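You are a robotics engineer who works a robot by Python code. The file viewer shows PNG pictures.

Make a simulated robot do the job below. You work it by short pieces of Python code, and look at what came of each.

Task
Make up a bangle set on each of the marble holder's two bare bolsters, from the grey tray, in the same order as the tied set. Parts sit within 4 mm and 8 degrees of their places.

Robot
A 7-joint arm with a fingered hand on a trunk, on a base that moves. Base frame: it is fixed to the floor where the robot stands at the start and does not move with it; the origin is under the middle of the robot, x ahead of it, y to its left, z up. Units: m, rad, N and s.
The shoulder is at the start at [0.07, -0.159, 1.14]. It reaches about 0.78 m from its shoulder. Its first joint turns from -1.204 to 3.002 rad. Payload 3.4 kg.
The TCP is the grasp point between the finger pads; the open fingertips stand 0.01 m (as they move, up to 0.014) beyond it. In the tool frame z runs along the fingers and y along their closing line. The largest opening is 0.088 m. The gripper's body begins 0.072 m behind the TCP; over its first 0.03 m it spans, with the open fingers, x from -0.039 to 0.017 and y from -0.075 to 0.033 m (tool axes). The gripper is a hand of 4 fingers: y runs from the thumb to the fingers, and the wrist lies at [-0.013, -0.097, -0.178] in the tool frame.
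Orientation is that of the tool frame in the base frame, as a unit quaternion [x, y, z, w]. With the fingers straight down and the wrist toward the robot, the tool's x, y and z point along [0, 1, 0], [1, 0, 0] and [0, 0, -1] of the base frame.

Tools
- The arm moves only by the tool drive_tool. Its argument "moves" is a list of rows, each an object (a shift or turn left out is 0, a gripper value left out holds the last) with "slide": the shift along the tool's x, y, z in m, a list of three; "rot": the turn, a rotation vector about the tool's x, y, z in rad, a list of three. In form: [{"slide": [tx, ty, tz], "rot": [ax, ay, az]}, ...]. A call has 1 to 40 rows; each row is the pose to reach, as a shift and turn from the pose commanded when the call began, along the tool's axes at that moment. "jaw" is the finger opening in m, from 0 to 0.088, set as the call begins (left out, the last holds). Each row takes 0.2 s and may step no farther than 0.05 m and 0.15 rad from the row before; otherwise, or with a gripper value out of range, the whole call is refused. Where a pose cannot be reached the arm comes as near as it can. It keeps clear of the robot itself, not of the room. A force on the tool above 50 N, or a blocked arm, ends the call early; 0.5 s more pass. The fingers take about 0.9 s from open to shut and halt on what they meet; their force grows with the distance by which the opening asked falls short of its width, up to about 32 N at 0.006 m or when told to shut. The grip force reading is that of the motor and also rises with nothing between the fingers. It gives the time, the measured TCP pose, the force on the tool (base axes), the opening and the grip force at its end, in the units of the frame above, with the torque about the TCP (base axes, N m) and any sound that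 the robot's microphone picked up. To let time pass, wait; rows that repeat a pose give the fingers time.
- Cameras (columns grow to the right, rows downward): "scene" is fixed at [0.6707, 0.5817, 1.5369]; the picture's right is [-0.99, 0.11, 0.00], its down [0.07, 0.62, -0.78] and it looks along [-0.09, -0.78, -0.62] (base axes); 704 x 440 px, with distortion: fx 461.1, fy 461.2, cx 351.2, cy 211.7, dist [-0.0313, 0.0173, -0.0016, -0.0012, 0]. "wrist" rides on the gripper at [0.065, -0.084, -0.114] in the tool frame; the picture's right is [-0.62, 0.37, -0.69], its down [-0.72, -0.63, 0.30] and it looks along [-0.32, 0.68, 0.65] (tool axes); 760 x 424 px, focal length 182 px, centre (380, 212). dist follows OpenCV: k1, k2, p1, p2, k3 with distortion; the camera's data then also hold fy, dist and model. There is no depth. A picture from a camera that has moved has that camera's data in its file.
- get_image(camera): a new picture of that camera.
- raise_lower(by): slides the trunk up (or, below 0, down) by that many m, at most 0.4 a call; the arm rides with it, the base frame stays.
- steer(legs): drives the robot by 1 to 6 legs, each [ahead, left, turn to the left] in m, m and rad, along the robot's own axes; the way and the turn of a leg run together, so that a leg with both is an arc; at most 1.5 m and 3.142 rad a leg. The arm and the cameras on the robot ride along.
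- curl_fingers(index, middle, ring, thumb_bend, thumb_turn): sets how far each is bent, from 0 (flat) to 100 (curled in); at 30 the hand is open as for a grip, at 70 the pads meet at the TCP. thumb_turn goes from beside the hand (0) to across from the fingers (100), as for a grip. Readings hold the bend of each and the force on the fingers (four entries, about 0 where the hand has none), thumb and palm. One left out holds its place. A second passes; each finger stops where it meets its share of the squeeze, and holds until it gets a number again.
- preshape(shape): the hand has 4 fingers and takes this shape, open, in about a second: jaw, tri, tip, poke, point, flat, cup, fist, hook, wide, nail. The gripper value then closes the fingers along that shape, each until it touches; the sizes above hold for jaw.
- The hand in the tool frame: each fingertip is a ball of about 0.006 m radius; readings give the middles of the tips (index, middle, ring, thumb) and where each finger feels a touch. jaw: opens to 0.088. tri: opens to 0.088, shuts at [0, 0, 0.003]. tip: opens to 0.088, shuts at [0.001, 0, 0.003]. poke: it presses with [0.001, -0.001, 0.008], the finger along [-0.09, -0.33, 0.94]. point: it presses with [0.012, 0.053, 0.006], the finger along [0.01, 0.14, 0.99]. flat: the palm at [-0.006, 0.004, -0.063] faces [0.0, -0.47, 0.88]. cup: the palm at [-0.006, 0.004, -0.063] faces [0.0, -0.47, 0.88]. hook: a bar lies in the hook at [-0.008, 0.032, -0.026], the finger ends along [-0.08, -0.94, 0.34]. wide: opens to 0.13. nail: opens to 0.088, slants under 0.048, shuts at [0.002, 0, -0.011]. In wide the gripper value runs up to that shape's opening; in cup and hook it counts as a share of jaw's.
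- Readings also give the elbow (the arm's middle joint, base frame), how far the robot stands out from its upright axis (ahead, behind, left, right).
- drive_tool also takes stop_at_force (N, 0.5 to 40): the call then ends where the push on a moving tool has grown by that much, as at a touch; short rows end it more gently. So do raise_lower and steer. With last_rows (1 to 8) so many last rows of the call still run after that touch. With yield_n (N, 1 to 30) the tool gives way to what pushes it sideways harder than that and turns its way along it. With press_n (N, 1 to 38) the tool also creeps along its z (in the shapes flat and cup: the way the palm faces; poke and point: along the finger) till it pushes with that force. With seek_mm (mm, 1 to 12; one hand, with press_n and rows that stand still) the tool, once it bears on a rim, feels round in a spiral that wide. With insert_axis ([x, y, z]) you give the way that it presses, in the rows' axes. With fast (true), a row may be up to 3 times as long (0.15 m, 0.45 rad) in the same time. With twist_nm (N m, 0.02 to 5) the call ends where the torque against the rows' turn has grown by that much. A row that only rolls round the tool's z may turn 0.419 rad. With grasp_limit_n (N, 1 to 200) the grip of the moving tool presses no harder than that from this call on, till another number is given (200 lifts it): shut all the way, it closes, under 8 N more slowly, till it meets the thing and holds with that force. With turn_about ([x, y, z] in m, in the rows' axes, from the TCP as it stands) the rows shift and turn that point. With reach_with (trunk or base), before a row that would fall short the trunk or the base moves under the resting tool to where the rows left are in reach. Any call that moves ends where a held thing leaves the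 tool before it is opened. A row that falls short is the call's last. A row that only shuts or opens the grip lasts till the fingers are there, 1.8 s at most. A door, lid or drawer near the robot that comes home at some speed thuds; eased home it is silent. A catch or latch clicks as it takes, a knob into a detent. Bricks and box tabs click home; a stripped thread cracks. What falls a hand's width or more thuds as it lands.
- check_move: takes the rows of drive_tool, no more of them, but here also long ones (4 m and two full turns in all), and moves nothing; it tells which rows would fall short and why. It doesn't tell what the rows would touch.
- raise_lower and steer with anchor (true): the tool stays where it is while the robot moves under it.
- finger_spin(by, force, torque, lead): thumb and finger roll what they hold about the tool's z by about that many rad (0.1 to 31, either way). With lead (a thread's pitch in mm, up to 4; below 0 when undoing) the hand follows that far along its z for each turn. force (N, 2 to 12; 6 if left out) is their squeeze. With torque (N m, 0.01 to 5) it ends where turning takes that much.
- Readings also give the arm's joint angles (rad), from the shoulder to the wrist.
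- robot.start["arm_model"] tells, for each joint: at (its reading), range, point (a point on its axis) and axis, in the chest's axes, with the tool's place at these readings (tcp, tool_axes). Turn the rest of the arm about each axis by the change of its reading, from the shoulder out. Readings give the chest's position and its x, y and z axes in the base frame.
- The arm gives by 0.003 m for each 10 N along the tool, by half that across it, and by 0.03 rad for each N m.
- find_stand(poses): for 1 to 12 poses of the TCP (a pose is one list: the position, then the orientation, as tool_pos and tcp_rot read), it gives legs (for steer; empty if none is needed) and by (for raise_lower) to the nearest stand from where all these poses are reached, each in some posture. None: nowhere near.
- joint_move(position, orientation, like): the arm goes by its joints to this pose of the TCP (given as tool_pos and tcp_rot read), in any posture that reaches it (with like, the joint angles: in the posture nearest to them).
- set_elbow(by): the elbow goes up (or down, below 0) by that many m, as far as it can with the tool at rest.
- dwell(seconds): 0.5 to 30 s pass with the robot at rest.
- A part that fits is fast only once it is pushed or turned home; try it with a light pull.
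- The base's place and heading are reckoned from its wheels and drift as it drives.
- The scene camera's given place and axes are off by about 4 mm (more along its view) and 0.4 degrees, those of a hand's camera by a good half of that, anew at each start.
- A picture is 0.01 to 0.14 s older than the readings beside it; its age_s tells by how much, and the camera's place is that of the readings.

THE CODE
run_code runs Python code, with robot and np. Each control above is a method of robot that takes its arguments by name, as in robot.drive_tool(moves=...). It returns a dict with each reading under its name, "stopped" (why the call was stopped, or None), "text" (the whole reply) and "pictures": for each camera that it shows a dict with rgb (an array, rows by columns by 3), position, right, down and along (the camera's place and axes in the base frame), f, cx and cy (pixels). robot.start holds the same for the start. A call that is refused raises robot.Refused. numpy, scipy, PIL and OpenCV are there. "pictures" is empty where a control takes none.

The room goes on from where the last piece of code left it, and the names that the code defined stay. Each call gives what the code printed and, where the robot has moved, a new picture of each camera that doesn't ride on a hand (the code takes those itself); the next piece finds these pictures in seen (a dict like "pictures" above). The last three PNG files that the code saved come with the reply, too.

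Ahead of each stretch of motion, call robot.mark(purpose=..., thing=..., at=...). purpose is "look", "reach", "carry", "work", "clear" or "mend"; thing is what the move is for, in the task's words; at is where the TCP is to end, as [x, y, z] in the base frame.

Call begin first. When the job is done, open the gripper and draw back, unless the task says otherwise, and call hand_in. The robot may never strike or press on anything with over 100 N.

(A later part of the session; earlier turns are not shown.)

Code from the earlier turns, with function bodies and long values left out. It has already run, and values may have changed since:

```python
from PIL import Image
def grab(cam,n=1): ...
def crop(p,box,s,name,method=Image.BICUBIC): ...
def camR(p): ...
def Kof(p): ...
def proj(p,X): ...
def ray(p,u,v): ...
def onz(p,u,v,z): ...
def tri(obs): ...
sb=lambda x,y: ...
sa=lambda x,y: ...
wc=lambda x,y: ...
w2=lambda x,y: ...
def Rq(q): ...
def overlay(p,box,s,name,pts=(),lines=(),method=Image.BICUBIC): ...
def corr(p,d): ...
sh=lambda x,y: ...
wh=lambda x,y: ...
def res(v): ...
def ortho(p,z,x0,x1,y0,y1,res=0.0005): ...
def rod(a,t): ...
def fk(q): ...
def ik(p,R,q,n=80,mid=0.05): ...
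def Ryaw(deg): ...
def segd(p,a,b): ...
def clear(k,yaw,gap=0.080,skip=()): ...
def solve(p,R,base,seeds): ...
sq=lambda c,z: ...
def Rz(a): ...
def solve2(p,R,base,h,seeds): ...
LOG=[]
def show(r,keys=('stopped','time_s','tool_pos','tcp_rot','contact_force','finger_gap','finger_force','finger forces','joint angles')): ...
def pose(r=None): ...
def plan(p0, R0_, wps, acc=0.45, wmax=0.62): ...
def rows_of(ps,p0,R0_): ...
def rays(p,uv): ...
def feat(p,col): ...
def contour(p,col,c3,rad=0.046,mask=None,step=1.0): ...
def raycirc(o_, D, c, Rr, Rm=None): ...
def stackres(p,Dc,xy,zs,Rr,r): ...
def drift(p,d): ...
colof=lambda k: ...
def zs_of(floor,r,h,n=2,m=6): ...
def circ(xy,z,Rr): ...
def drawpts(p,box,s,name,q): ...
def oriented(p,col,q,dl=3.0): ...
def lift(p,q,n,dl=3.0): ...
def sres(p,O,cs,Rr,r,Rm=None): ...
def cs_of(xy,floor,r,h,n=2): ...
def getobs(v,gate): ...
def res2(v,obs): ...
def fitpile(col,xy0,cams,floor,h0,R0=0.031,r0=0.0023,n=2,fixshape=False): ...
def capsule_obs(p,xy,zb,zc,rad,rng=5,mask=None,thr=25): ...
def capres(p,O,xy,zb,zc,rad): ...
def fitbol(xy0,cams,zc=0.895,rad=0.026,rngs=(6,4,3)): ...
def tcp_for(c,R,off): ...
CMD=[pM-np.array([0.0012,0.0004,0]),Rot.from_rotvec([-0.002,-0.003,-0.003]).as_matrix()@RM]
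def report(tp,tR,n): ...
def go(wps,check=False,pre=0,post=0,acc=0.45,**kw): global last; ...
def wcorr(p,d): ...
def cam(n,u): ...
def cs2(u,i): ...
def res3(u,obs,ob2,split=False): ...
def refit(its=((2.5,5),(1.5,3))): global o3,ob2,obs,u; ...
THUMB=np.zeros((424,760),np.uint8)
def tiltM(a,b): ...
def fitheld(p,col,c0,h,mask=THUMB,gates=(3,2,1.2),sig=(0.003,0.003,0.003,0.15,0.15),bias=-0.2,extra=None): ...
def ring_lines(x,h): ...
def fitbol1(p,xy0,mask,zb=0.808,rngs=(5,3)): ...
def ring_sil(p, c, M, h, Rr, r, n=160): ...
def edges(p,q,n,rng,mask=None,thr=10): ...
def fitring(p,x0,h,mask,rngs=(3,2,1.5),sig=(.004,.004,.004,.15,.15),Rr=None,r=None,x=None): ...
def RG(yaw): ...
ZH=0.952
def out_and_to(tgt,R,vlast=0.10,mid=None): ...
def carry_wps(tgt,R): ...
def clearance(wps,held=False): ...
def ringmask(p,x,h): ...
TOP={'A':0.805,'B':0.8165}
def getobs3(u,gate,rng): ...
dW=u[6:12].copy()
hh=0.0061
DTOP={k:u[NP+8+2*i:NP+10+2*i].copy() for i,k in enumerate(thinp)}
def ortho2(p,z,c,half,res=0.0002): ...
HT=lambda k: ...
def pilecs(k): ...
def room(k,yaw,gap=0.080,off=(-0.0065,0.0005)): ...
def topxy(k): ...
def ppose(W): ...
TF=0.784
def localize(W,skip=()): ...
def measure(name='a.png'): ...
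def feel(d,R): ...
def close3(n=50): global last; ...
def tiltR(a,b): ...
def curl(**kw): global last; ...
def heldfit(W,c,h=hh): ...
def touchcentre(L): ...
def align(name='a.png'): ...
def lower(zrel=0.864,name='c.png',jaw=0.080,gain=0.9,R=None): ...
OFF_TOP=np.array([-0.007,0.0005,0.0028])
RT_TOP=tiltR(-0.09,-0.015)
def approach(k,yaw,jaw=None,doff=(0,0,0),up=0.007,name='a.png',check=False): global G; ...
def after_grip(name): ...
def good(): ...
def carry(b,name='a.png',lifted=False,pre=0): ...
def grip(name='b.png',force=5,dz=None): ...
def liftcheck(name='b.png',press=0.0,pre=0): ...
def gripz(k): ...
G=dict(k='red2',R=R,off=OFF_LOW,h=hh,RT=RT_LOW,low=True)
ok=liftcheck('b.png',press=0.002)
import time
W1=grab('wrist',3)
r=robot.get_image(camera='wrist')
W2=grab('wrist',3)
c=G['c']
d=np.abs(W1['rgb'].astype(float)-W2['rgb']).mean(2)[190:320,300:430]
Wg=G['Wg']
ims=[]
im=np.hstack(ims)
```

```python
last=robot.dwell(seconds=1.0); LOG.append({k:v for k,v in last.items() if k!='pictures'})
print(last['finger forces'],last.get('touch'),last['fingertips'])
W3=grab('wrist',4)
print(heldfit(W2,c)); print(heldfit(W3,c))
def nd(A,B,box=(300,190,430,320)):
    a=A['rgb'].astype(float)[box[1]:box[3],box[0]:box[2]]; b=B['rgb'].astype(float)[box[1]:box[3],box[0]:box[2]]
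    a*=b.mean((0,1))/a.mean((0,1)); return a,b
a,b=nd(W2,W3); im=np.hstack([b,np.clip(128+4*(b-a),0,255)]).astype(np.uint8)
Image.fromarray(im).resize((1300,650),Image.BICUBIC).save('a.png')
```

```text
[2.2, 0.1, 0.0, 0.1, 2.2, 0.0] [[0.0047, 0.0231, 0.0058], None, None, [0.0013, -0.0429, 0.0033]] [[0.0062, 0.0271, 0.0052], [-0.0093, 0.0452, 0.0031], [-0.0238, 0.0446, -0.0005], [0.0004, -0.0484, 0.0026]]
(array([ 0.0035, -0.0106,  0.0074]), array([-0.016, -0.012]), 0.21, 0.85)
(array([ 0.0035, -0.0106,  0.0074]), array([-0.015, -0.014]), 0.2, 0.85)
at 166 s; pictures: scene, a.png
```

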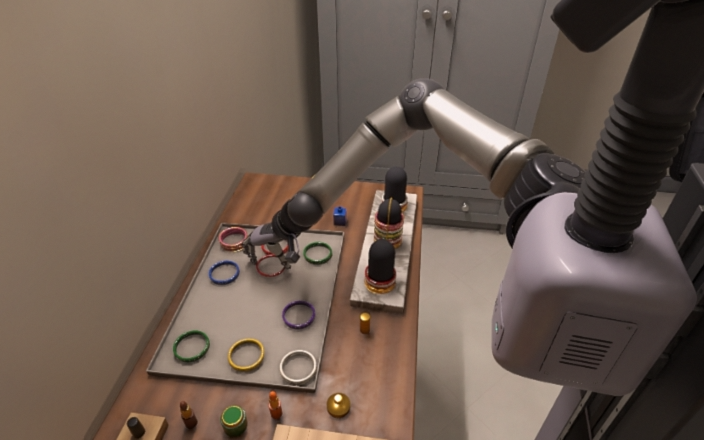

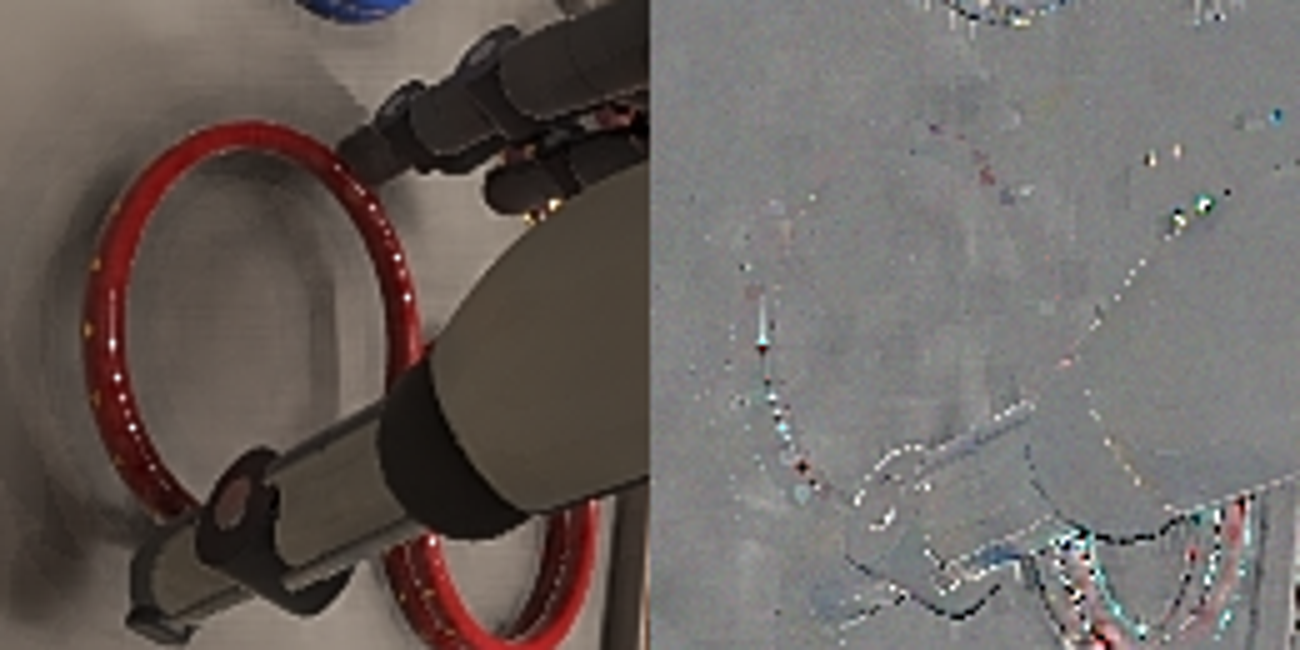

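```python
G['c']=np.array([0.0035,-0.0100,0.0074])
ok=carry('B',lifted=True)
if ok:
    for z in (0.870,0.865,0.862):
        c_=CMD[0][:2]+G['dal']*0.9
        print(z,clearance([([*c_,z-G['zb']],CMD[1],0.06,0)]))
```

```text
clear {'A': 113, 'B': 0, 'M': 53}
t 169.3 rows 13 stop None pos [ 0.4464 -0.3467  0.9254] err mm [-0.7 -1.7 -0.7] rot [-0.004  -0.0018  0.0003] F [0.1, -0.3, 0.5] gap 0.0604 ff [2.0, 0.1, 0.0, 0.0, 2.0, 0.0] [('touch', [[0.0046, 0.0228, 0.0055], None, None, [0.0012, -0.0426, 0.003]])]
ring tool [ 0.0036 -0.0109  0.0063] tilt [-0.01 -0.01] touch c [ 0.0037 -0.0098] fit 0.2 0.86 | bolster [ 0.4367 -0.3371  0.8932] 55 | bolster-ring mm [-0.3  0.5] bias [-1.  -1.2  0.2]
0.87 {'A': 152, 'B': 0, 'M': 56}
0.865 {'A': 150, 'B': -3, 'M': 53}
0.862 {'A': 149, 'B': -5, 'M': 51}
at 169 s; pictures: scene, a.png
```

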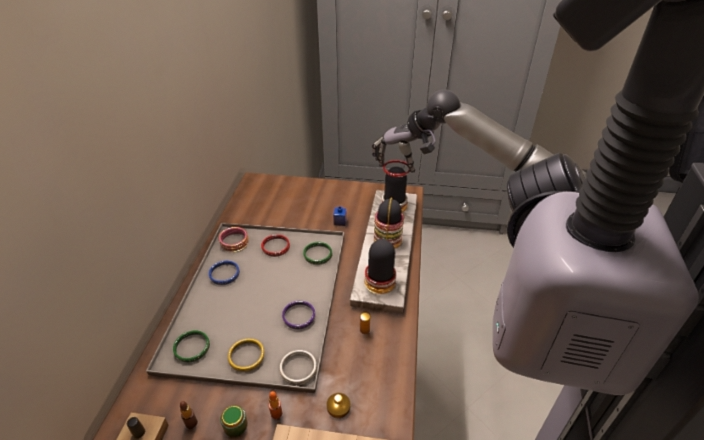

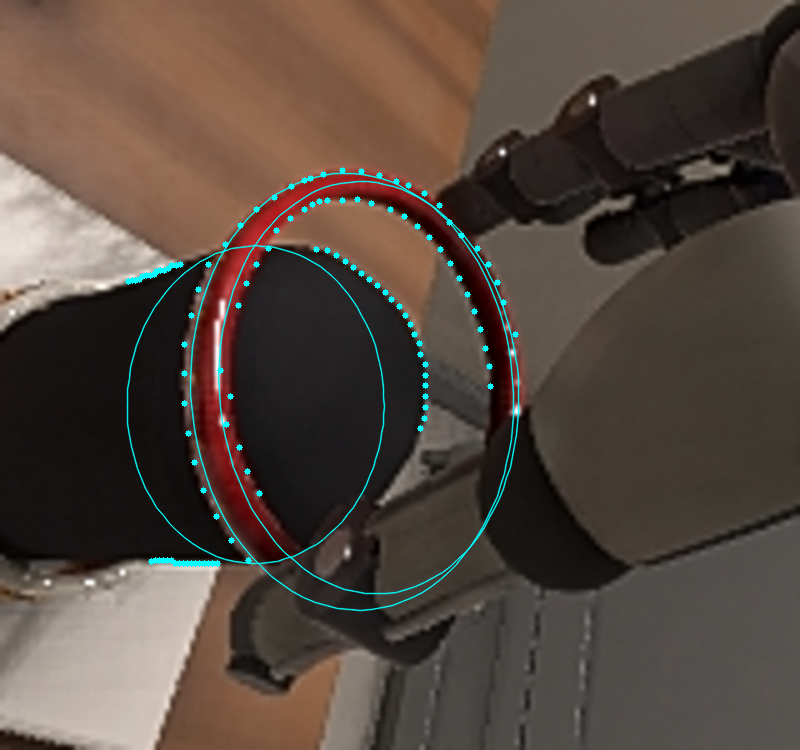

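```python
print(lower(0.868,jaw=0.088,gain=0.8)); print(TOP)
```

```text
t 171.2 rows 6 stop None pos [ 0.4439 -0.3455  0.867 ] err mm [-3.  -0.9 -0.8] rot [-0.004  -0.0018  0.0003] F [-1.6, 0.7, 2.4] gap 0.0606 ff [1.9, 0.1, 0.1, 0.1, 4.0, 0.0] [('touch', [[0.0056, 0.0218, 0.0065], None, None, [0.0016, -0.0349, -0.0243]])]
low: bolster-ring mm [ 0.8 -1.1] 3 z 0.8681
t 172.9 rows 1 stop None pos [ 0.445  -0.3459  0.8664] err mm [-1.9 -1.3 -1.4] rot [-0.0047 -0.0045  0.0022] F [-2.2, -0.2, 0.8] gap 0.0822 ff [0.0, 0.1, 0.0, 0.1, 1.6, 0.0] [('mean force', [-0.85, 0.45, 0.8]), ('touch', [None, None, None, [0.0025, -0.0353, -0.027]])]
True
{'A': 0.8348, 'B': 0.8348}
at 173 s; pictures: scene, c.png
```

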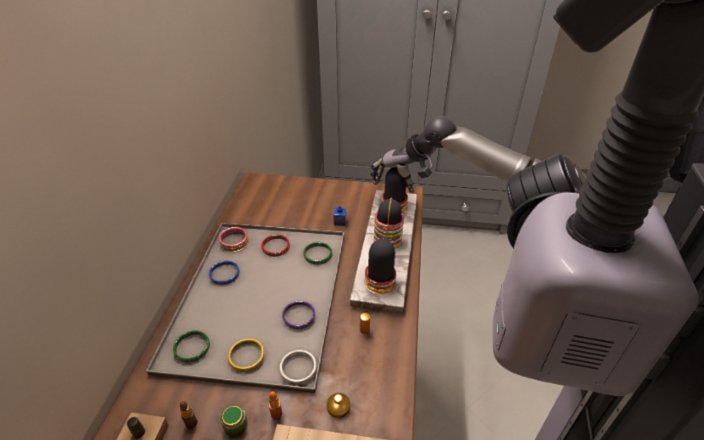

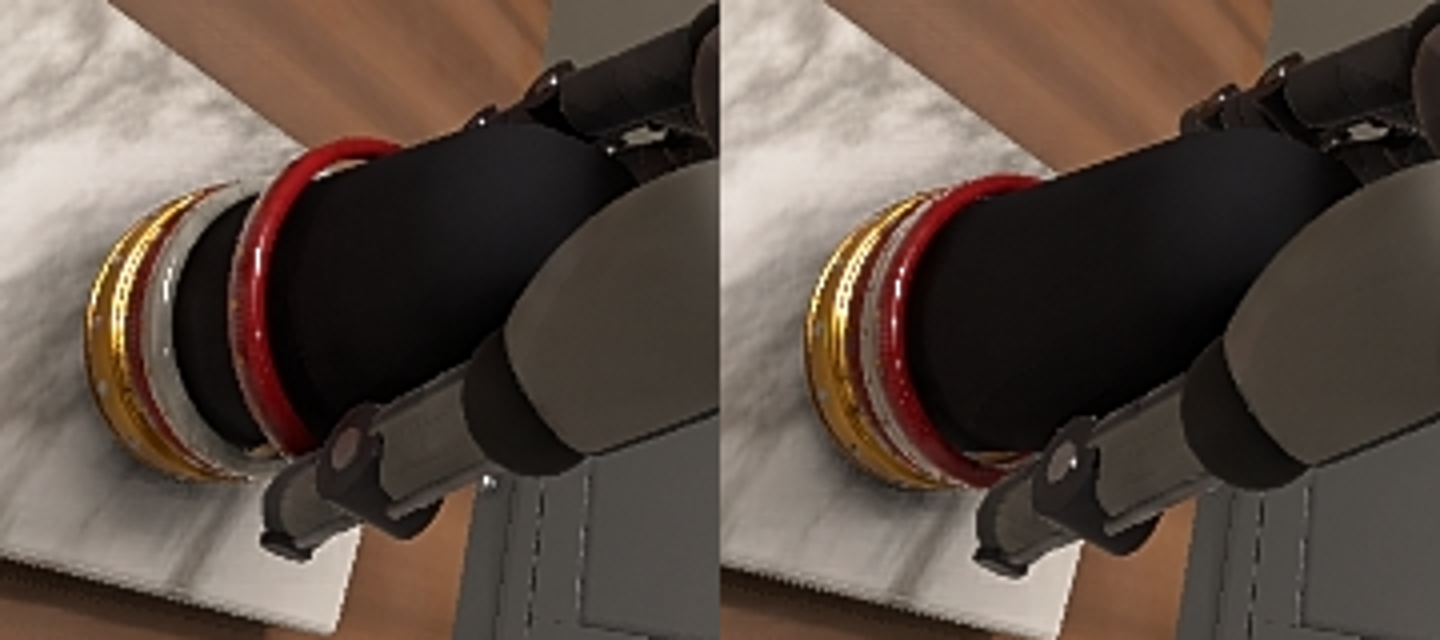

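```python
print(DTOP, OFF_TOP, RT_TOP, ZH)
for k in ['green1','green2','yellow','white2','red1','pink']:
    print(k,[(y,room(k,y).min()) for y in range(-70,50,10)])
for y in (-55,-45,-35):
    approach('green1',y,jaw=0.080,check=True)
```

```text
{'green1': array([ 0.0005, -0.0002]), 'red1': array([0.0011, 0.    ]), 'red2': array([-0., -0.]), 'blue': array([0.0005, 0.0012]), 'purple': array([0.0001, 0.001 ]), 'red3': array([0., 0.]), 'green2': array([-0.0001,  0.0013]), 'yellow': array([-0.001 ,  0.0004]), 'white1': array([0., 0.]), 'white2': array([0., 0.]), 'pink': array([0., 0.])} [-0.007   0.0005  0.0028] [[ 0.996  -0.0007  0.0896]
 [-0.0007  0.9999  0.0149]
 [-0.0896 -0.0149  0.9959]] 0.952
green1 [(-70, np.int64(20)), (-60, np.int64(17)), (-50, np.int64(10)), (-40, np.int64(5)), (-30, np.int64(1)), (-20, np.int64(-2)), (-10, np.int64(-3)), (0, np.int64(-3)), (10, np.int64(-2)), (20, np.int64(1)), (30, np.int64(6)), (40, np.int64(11))]
green2 [(-70, np.int64(12)), (-60, np.int64(11)), (-50, np.int64(7)), (-40, np.int64(5)), (-30, np.int64(4)), (-20, np.int64(4)), (-10, np.int64(4)), (0, np.int64(2)), (10, np.int64(2)), (20, np.int64(3)), (30, np.int64(6)), (40, np.int64(10))]
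yellow [(-70, np.int64(6)), (-60, np.int64(10)), (-50, np.int64(15)), (-40, np.int64(22)), (-30, np.int64(18)), (-20, np.int64(15)), (-10, np.int64(15)), (0, np.int64(17)), (10, np.int64(20)), (20, np.int64(14)), (30, np.int64(9)), (40, np.int64(5))]
white2 [(-70, np.int64(-6)), (-60, np.int64(-4)), (-50, np.int64(-3)), (-40, np.int64(-7)), (-30, np.int64(-3)), (-20, np.int64(0)), (-10, np.int64(1)), (0, np.int64(1)), (10, np.int64(0)), (20, np.int64(-3)), (30, np.int64(-7)), (40, np.int64(-6))]
red1 [(-70, np.int64(4)), (-60, np.int64(7)), (-50, np.int64(11)), (-40, np.int64(16)), (-30, np.int64(16)), (-20, np.int64(17)), (-10, np.int64(17)), (0, np.int64(14)), (10, np.int64(15)), (20, np.int64(17)), (30, np.int64(23)), (40, np.int64(18))]
pink [(-70, np.int64(-1)), (-60, np.int64(1)), (-50, np.int64(-3)), (-40, np.int64(-5)), (-30, np.int64(-6)), (-20, np.int64(-6)), (-10, np.int64(-6)), (0, np.int64(-7)), (10, np.int64(-7)), (20, np.int64(-6)), (30, np.int64(-4)), (40, np.int64(0))]
room [22 33 25 14] clear {'A': 40, 'B': 1, 'M': 35}
14 every row is in reach
fingertips at the last pose, as now bent (base frame): [[0.678, -0.228, 0.792], [0.672, -0.243, 0.792], [0.66, -0.252, 0.795], [0.621, -0.155, 0.794]]
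room [18 26 29  8] clear {'A': 43, 'B': 1, 'M': 35}
14 every row is in reach
fingertips at the last pose, as now bent (base frame): [[0.683, -0.222, 0.792], [0.678, -0.238, 0.792], [0.669, -0.248, 0.795], [0.613, -0.16, 0.794]]
room [17 22 29  3] clear {'A': 44, 'B': 1, 'M': 35}
14 every row is in reach
fingertips at the last pose, as now bent (base frame): [[0.686, -0.215, 0.792], [0.684, -0.231, 0.792], [0.677, -0.243, 0.795], [0.606, -0.166, 0.794]]
at 173 s; pictures: scene
```

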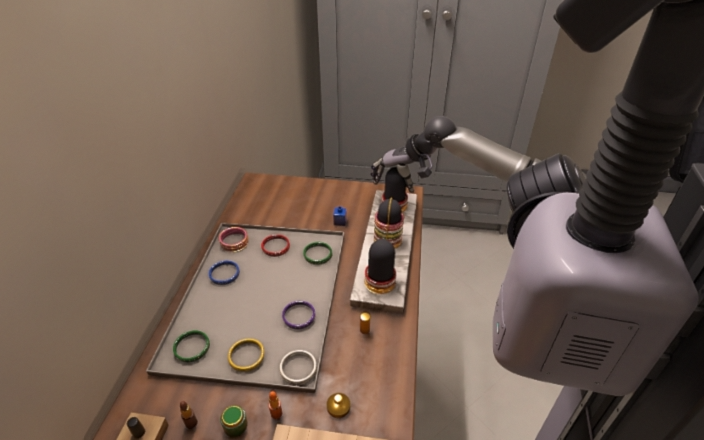

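```python
def grip(name='b.png',force=5,dz=None,jaw=None):
    d=G['d']; kw={'jaw':jaw} if jaw else {}
    if G['low']:
        go([(CMD[0]+d+[0,0,-0.0003 if dz is None else dz],CMD[1],0.02,0)],grasp_limit_n=10); print(last['fingertips'])
        if max(last['finger forces'])>0.6: print('touching already'); return
        curl(index=60)
    else:
        go([(CMD[0]+d+[0,0,-0.0010 if dz is None else dz],CMD[1],0.025,0)],**kw)
        go([],pre=1,jaw=0.0,grasp_limit_n=force)
    print(last['fingertips'],last['finger_force']); after_grip(name)
approach('green1',-50)
```

```text
room [20 29 27 11] clear {'A': 41, 'B': 1, 'M': 35}
t 176.0 rows 13 stop None pos [ 0.6506 -0.1955  0.8052] err mm [0.8 0.9 1.5] rot [-0.0016 -0.0034  0.001 ] F [0.3, -0.7, -0.3] gap 0.0871 ff [0.1, 0.0, 0.0, 0.0, 0.0, 0.1] []
true [ 0.6509 -0.1949  0.8041] true-cmd [1.1 1.5 0.4] true-reading [ 0.3  0.6 -1.1] {'green1': 109, 'red1': 170, 'blue': 207} | ring-map mm [-0.4  0.6] 0.27 0.85 | move mm [-0.5 -0.9 -6.4]
at 176 s; pictures: scene, a.png
```

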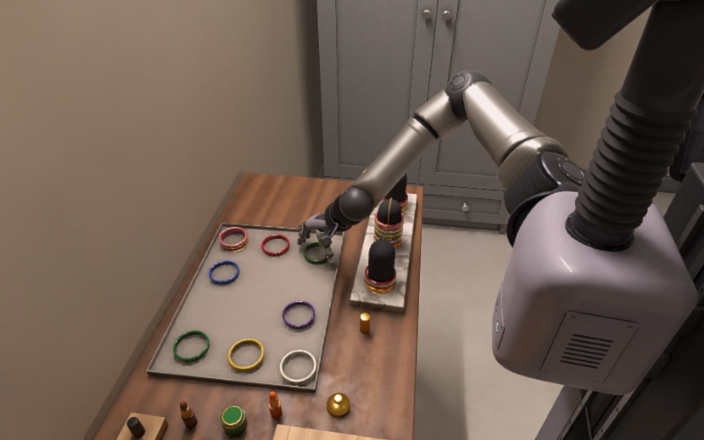

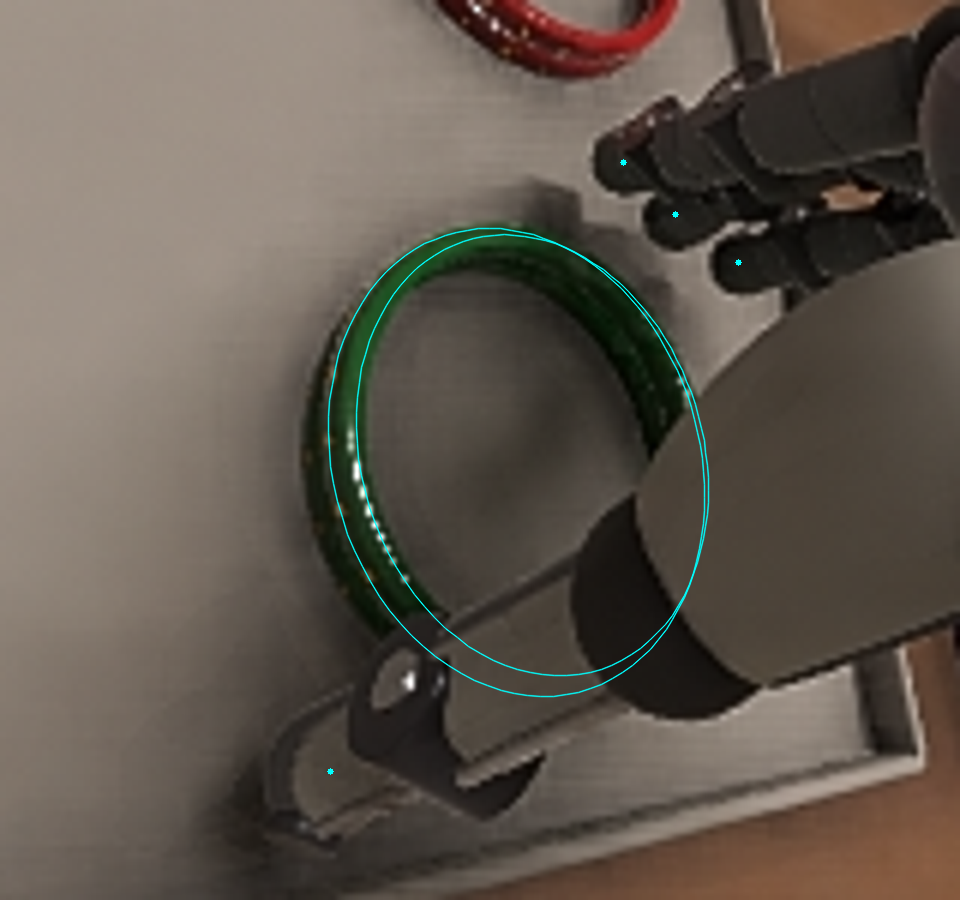

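```python
grip(jaw=0.080)
```

```text
t 177.0 rows 2 stop None pos [ 0.6491 -0.1962  0.7968] err mm [-0.2  1.1  0.4] rot [-0.0016 -0.0034  0.001 ] F [-0.2, 0.4, 0.6] gap 0.0813 ff [0.1, 0.0, 0.0, 0.0, 0.0, 0.0] []
t 178.7 rows 1 stop None pos [ 0.6491 -0.1961  0.7968] err mm [-0.2  1.2  0.4] rot [-0.0023 -0.0015  0.001 ] F [0.1, -0.5, -0.4] gap 0.0648 ff [0.6, 0.0, 0.1, 0.0, 0.6, 0.1] [('mean force', [-0.03, -0.15, -0.06]), ('touch', [[0.0033, 0.0278, 0.0027], None, None, [-0.0019, -0.0373, -0.0001]])]
[[0.0043, 0.0325, 0.0035], [-0.0091, 0.0366, 0.0042], [-0.0229, 0.0312, 0.0001], [-0.0001, -0.0423, 0.0024]] 5.0
true [ 0.6502 -0.1964  0.7971] tip centres above floor mm [10.5  8.6 11.3 10. ] contact below centre mm [-0.6, None, None, -2.4] ring in tool [-0.0052 -0.0046  0.0016]
at 179 s; pictures: scene, b.png
```

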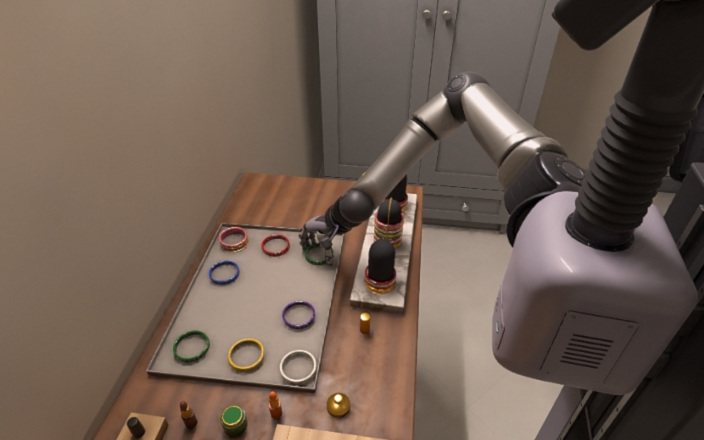

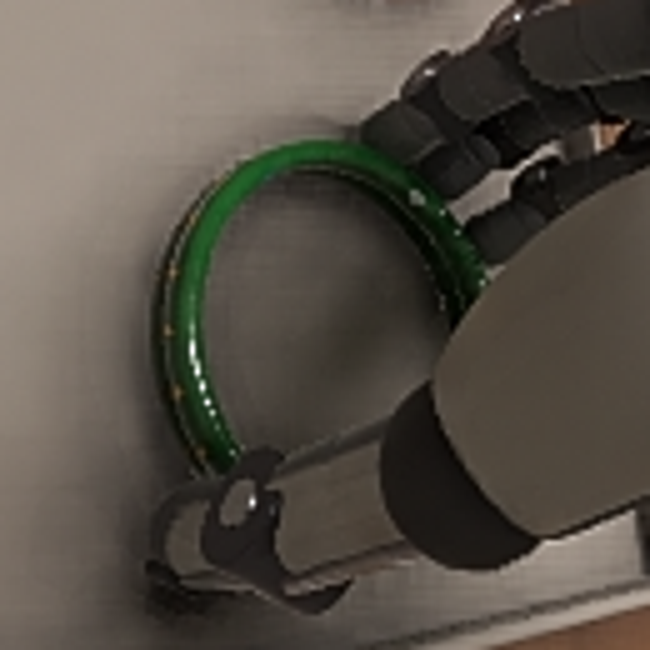

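```python
G['c']=np.array([-0.006,-0.003,0.0025])
ok=carry('B',pre=2)
def zcheck(zs=(0.870,0.866,0.862)):
    for z in zs:
        c_=CMD[0][:2]+G['dal']*0.8
        print(z,clearance([([*c_,z-G['zb']],CMD[1],0.06,0)]))
if ok: zcheck()
```

```text
clear {'A': 40, 'B': 2, 'M': 40}
t 182.1 rows 14 stop None pos [ 0.4433 -0.3337  0.9211] err mm [-2.1 -0.  -0.4] rot [-0.001  -0.0032  0.0018] F [-0.1, 0.1, 0.0] gap 0.0619 ff [2.3, 0.7, 1.3, 0.0, 3.9, 0.0] [('touch', [[0.0041, 0.0276, 0.0025], [-0.0099, 0.0311, 0.0032], [-0.0211, 0.0275, 0.0003], [-0.0019, -0.0366, 0.0009]])]
ring tool [-0.0073 -0.0043  0.0018] tilt [ 0.02 -0.04] touch c [-0.0078 -0.0029] fit 0.19 0.97 | bolster [ 0.4381 -0.3373  0.8918] 24 | bolster-ring mm [ 1.  -0.4] bias [-0.7  0.3  0.2]
0.87 {'A': 169, 'B': 3, 'M': 75}
0.866 {'A': 168, 'B': 1, 'M': 72}
0.862 {'A': 166, 'B': -1, 'M': 69}
at 182 s; pictures: scene, a.png
```

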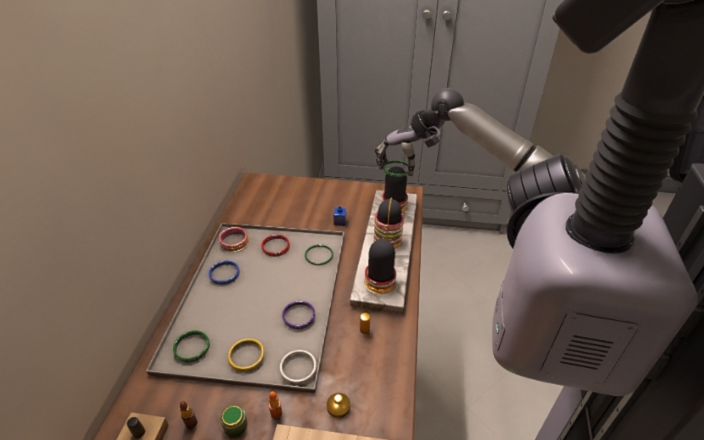

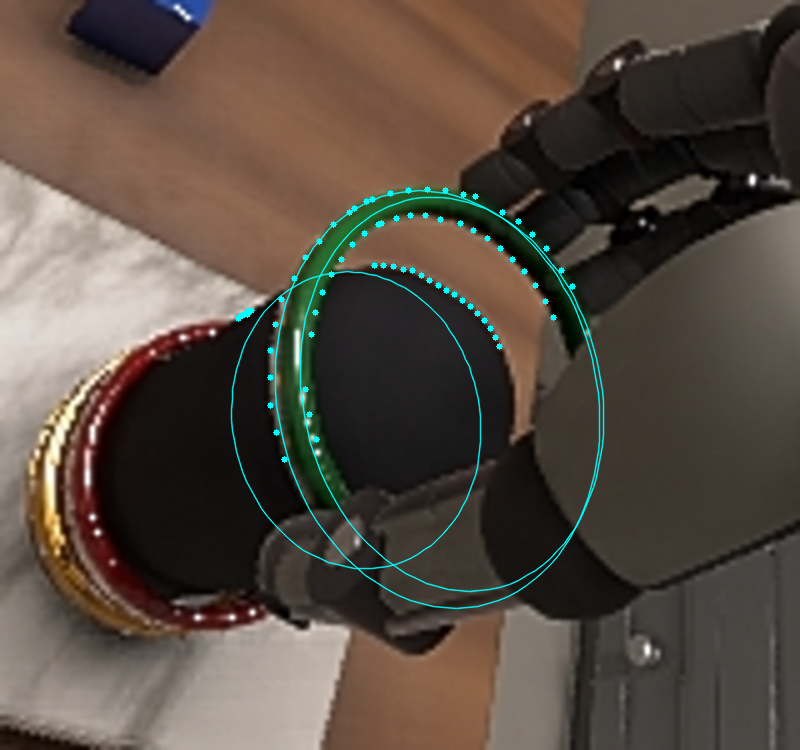

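```python
print(lower(0.864,jaw=0.083,gain=0.8)); print(TOP)
RT_LOW=tiltR(0.10,-0.040)
for y in (-55,-45,40):
    G0=G; approach('green1',y,jaw=0.078,check=True); G=G0
```

```text
t 184.0 rows 6 stop None pos [ 0.4473 -0.336   0.8639] err mm [ 1.1 -2.   0.1] rot [-0.003   0.0002  0.0018] F [-1.0, 0.5, 0.3] gap 0.0626 ff [1.6, 0.3, 0.9, 0.0, 3.8, 0.0] [('touch', [[0.0051, 0.0277, 0.0035], [-0.0104, 0.0304, 0.003], [-0.0211, 0.0261, 0.0004], [-0.0007, -0.0357, 0.0002]])]
low: bolster-ring mm [-1.9  0.3] 0 z 0.8631
t 185.4 rows 1 stop None pos [ 0.4478 -0.3362  0.864 ] err mm [ 1.6 -2.2  0.2] rot [ 0.0006 -0.0023  0.0036] F [-0.5, 0.6, -0.2] gap 0.0807 ff [0.1, 0.0, 0.0, 0.0, 0.0, 0.1] [('mean force', [-0.6, 0.16, 0.03])]
True
{'A': 0.8348, 'B': 0.8409}
room [28 25 14 11] clear {'A': 43, 'B': 8, 'M': 34}
14 every row is in reach
fingertips at the last pose, as now bent (base frame): [[0.674, -0.242, 0.793], [0.664, -0.25, 0.793], [0.652, -0.258, 0.797], [0.616, -0.167, 0.79]]
room [21 30 18  7] clear {'A': 40, 'B': 8, 'M': 34}
14 every row is in reach
fingertips at the last pose, as now bent (base frame): [[0.681, -0.236, 0.793], [0.672, -0.246, 0.793], [0.662, -0.256, 0.797], [0.61, -0.172, 0.79]]
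room [53 39 25 23] clear {'A': 68, 'B': 8, 'M': 5}
20 every row is in reach
fingertips at the last pose, as now bent (base frame): [[0.682, -0.168, 0.792], [0.692, -0.178, 0.793], [0.7, -0.188, 0.797], [0.613, -0.233, 0.79]]
at 185 s; pictures: scene, c.png
```

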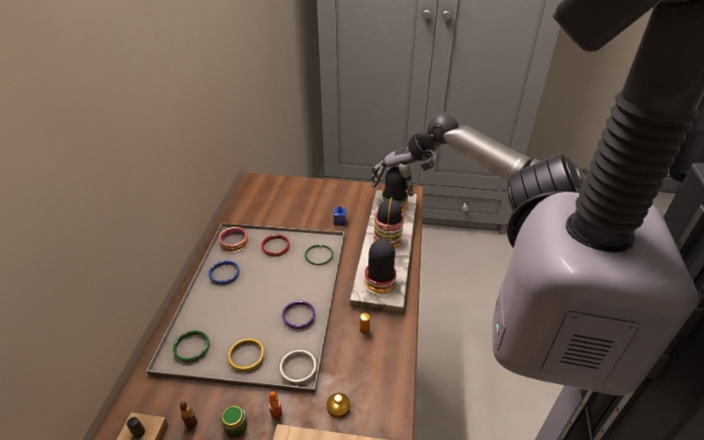

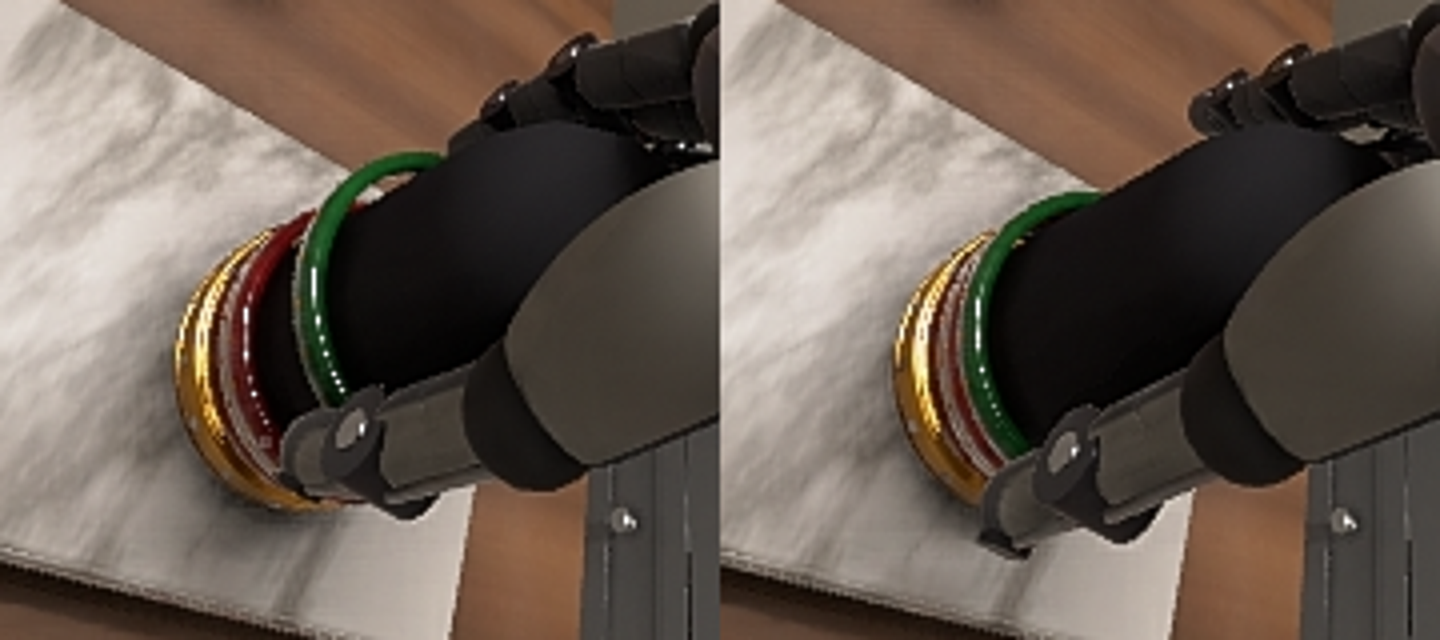

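```python
approach('green1',-48,jaw=0.078); print(last['fingertips'],last['bend'])
```

```text
room [23 28 16  8] clear {'A': 40, 'B': 8, 'M': 34}
t 188.6 rows 13 stop None pos [ 0.646  -0.2056  0.8014] err mm [ 1.1  0.9 -0.2] rot [-0.0012 -0.0054  0.0026] F [0.3, 0.5, 0.3] gap 0.0806 ff [0.0, 0.0, 0.1, 0.0, 0.1, 0.0] []
true [ 0.6463 -0.205   0.8023] true-cmd [1.4 1.5 0.6] true-reading [0.3 0.6 0.9] {'red1': 173, 'blue': 154} | ring-map mm [-2.8  3.1] 0.16 0.93 | move mm [-3.2  1.6 -6.6]
[[0.005, 0.0458, 0.0039], [-0.0089, 0.0452, 0.0033], [-0.0232, 0.0447, 0.0008], [-0.0008, -0.045, 0.0025]] [33.0, 35.0, 35.0, 33.0, 97.0]
at 189 s; pictures: scene, a.png
```

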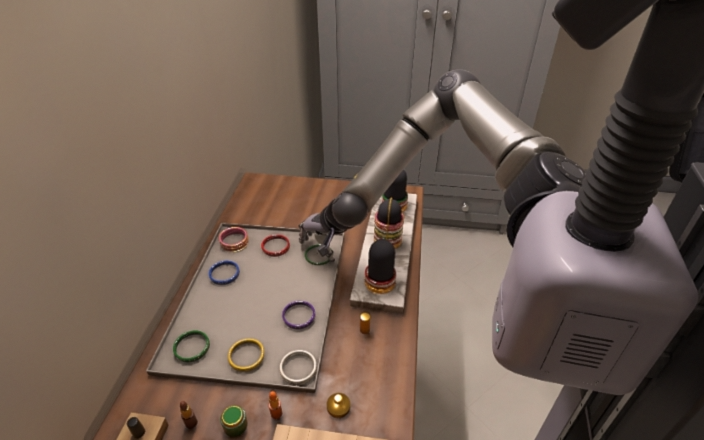

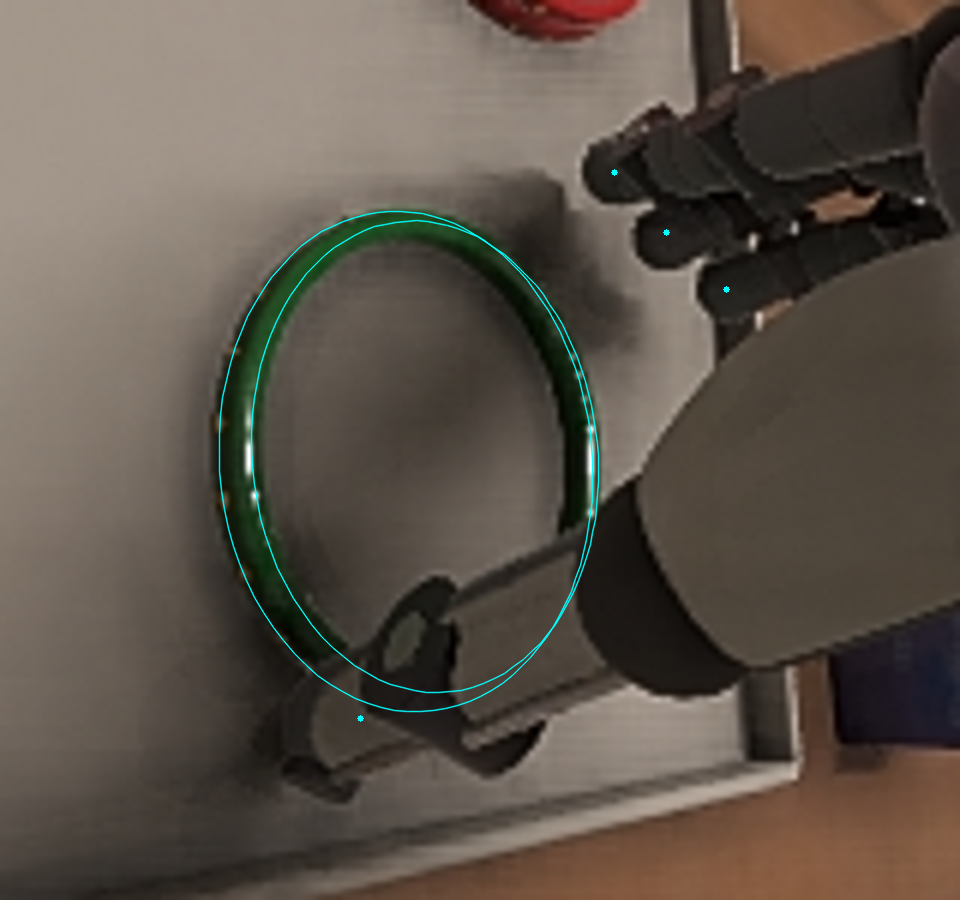

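```python
def grip(name='b.png',force=5,dz=None,jaw=None,extra=0.0):
    d=G['d']+np.r_[(G['R']@[0,-extra,0])[:2],0]; kw={'jaw':jaw} if jaw else {}
    if G['low']:
        e=CMD[0]+d+[0,0,-0.0003 if dz is None else dz]
        go(([(CMD[0]+[d[0],d[1],d[2]*0.2],CMD[1],0.02,0.001)] if np.linalg.norm(d[:2])>0.0015 else [])+[(e,CMD[1],0.02,0)],grasp_limit_n=10); print(last['fingertips'])
        if max(last['finger forces'])>0.6: print('touching already'); crop(grab('wrist',3),(300,190,430,320),5,name); return
        curl(index=60)
    else:
        go([(CMD[0]+d+[0,0,-0.0010 if dz is None else dz],CMD[1],0.025,0)],**kw)
        go([],pre=1,jaw=0.0,grasp_limit_n=force)
    print(last['fingertips'],last['finger_force'])
    if touchcentre(last) is None: crop(grab('wrist',3),(300,190,430,320),5,name); return
    after_grip(name)
grip(extra=0.0007)
```

```text
t 190.8 rows 3 stop None pos [ 0.6394 -0.2046  0.7932] err mm [-1.8 -0.3 -1.5] rot [-0.0001 -0.0029  0.0006] F [0.5, -0.1, 1.6] gap 0.0773 ff [0.0, 0.1, 0.0, 0.0, 1.8, 0.0] [('touch', [None, None, None, [0.0025, -0.0499, 0.0084]])]
[[0.005, 0.0458, 0.0039], [-0.0089, 0.0452, 0.0033], [-0.0232, 0.0447, 0.0008], [-0.0004, -0.0442, 0.0012]]
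touching already
at 191 s; pictures: scene, b.png
```

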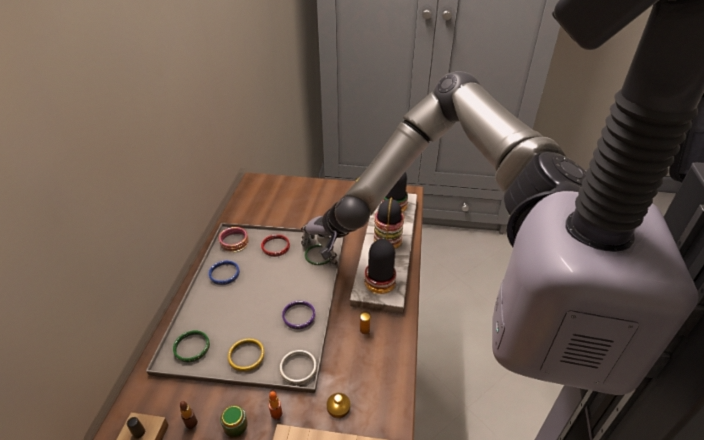

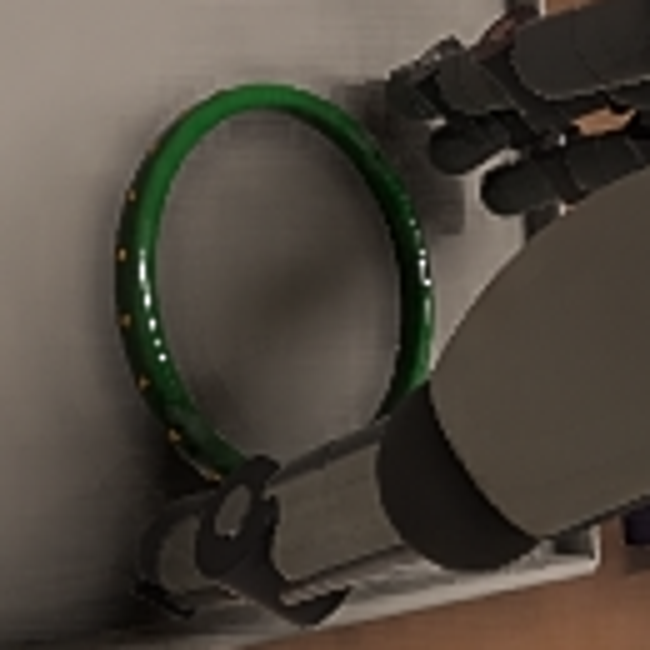

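```python
measure()
dn=pose()[1].T@[0,0,-1.]; print(((G['Pt'][2]-np.array(last['fingertips'])@dn-TF)*1000).round(1), last['bend'])
W=G['W']; ims=[]
for W_ in (Wg,W):
    a=W_['rgb'].astype(float); a=(255*(a/255)**0.6).astype(np.uint8)
    ims.append(np.vstack([a[270:325,315:375],a[195:250,350:410]]))
im=np.hstack(ims); Image.fromarray(im).resize((1080,990),Image.BICUBIC).save('b.png')
```

```text
true [ 0.6412 -0.2035  0.7946] true-cmd [-0.   0.8 -0.1] true-reading [1.8 1.1 1.4] {'red1': 171, 'blue': 127} | ring-map mm [-2.9  2.9] 0.14 0.9 | move mm [ 1.8 -0.   1.1]
[ 8.1 10.  13.9  7.6] [33.0, 35.0, 35.0, 37.0, 98.0]
at 191 s; pictures: a.png, b.png
```

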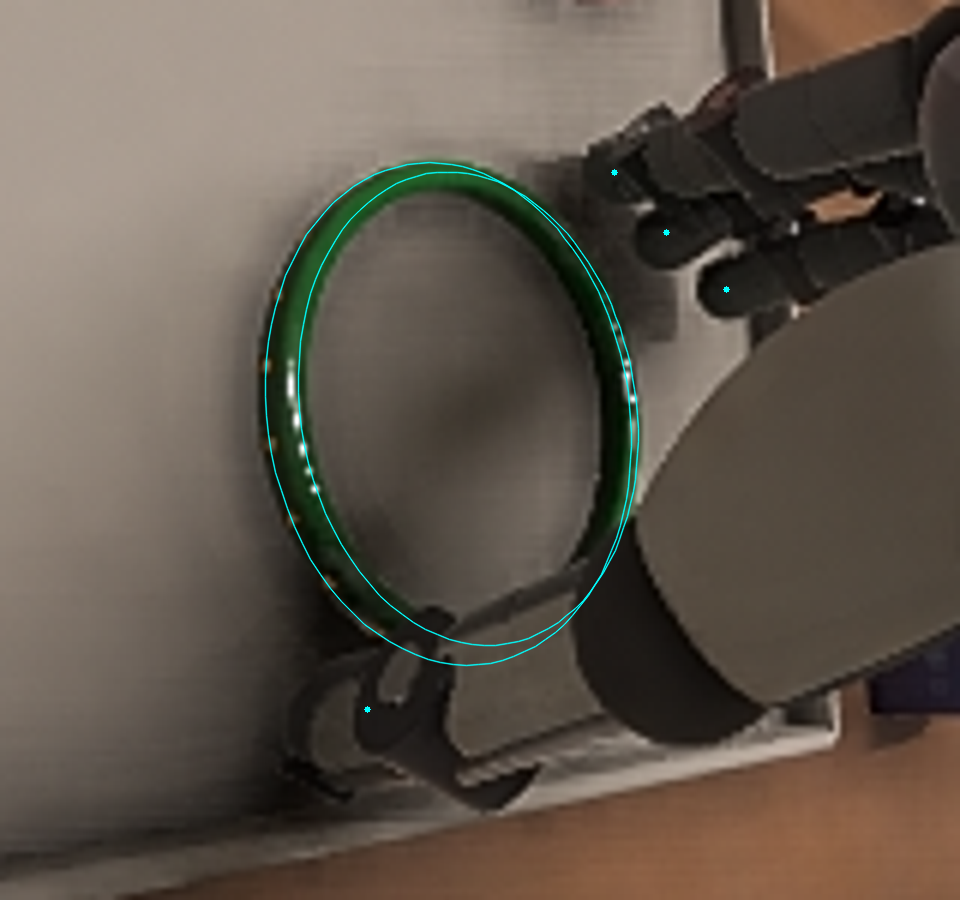

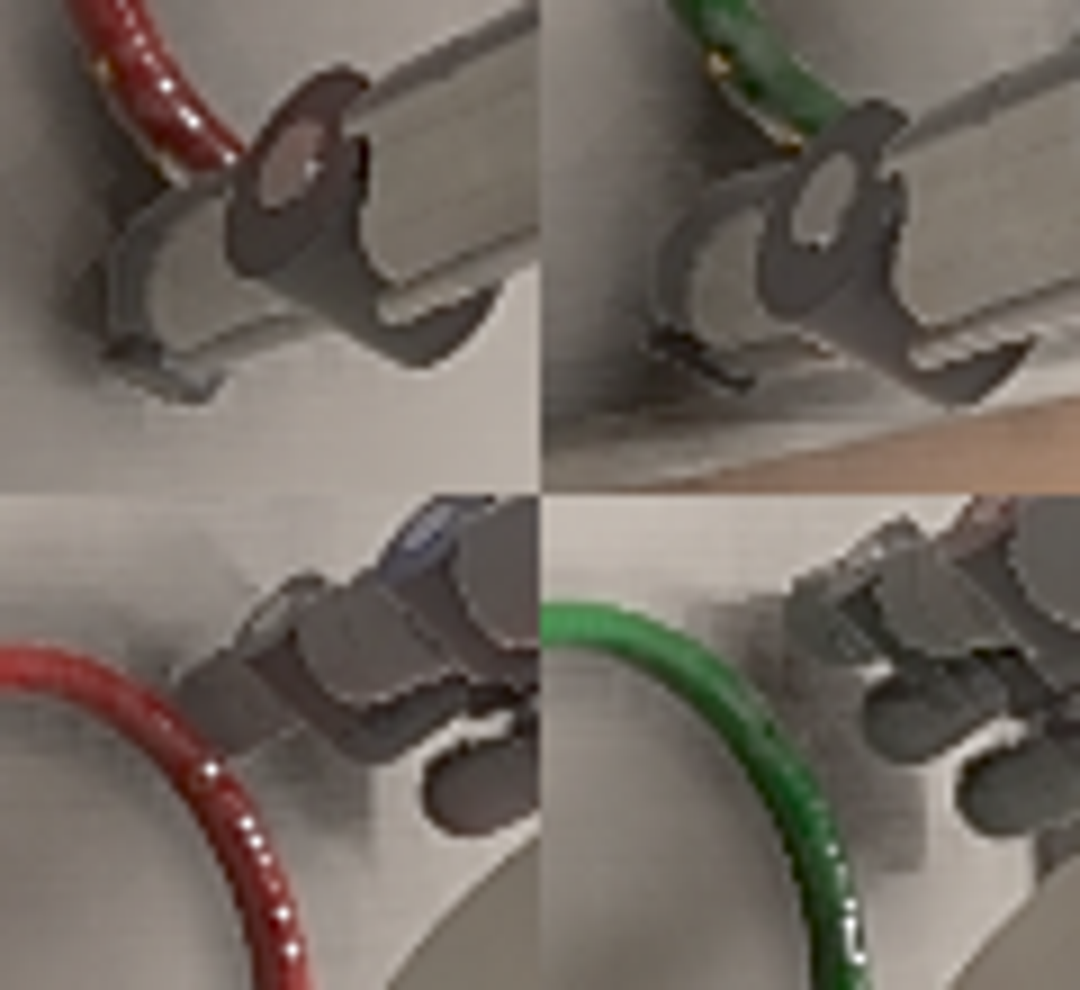

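```python
go([(CMD[0]+[0.0015,-0.0002,0.0014],CMD[1],0.02,0)]); print(last['fingertips'],last['bend'])
measure()
dn=pose()[1].T@[0,0,-1.]; print(((G['Pt'][2]-np.array(last['fingertips'])@dn-TF)*1000).round(1))
if last['finger forces'][4]<1.2 and abs(G['d'][2])<0.0008:
    curl(index=60); after_grip('b.png')
```

```text
t 191.6 rows 1 stop None pos [ 0.6424 -0.2036  0.7957] err mm [-0.3  0.9 -0.4] rot [-0.0012 -0.0054  0.0026] F [-0.7, -0.9, 0.1] gap 0.0786 ff [0.0, 0.1, 0.0, 0.0, 0.0, 0.0] []
[[0.005, 0.0458, 0.0039], [-0.0089, 0.0452, 0.0033], [-0.0232, 0.0447, 0.0008], [-0.0003, -0.0459, 0.0019]] [33.0, 35.0, 35.0, 35.0, 98.0]
true [ 0.6422 -0.2037  0.7953] true-cmd [-0.5  0.9 -0.8] true-reading [-0.2 -0.1 -0.4] {'red1': 172, 'blue': 135} | ring-map mm [-2.8  2.9] 0.13 0.94 | move mm [0.9 0.1 0.3]
[ 9.  10.9 14.7  7.4]
t 192.8 rows 0 stop None pos [ 0.6426 -0.2036  0.7959] err mm [-0.1  0.9 -0.2] rot [-0.0013 -0.0055  0.0007] F [0.4, 0.3, 0.1] gap 0.0617 ff [0.5, 0.0, 0.0, 0.0, 0.6, 0.1] [('mean force', [0.17, -0.12, 0.21]), ('touch', [[0.0055, 0.0253, 0.0058], None, None, [0.0005, -0.0403, 0.0028]])]
bend [43.0, 35.0, 35.0, 36.0, 98.0] tips [[0.0055, 0.0306, 0.0066], [-0.0089, 0.0452, 0.0033], [-0.0232, 0.0447, 0.0008], [-0.0003, -0.0459, 0.0019]] motor 0.7
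true [ 0.6426 -0.2037  0.7956] tip centres above floor mm [ 5.9 11.2 15.   7.6] contact below centre mm [-0.6, None, None, 0.7] ring in tool [ 0.004 -0.008  0.006]
at 193 s; pictures: scene, a.png, b.png
```

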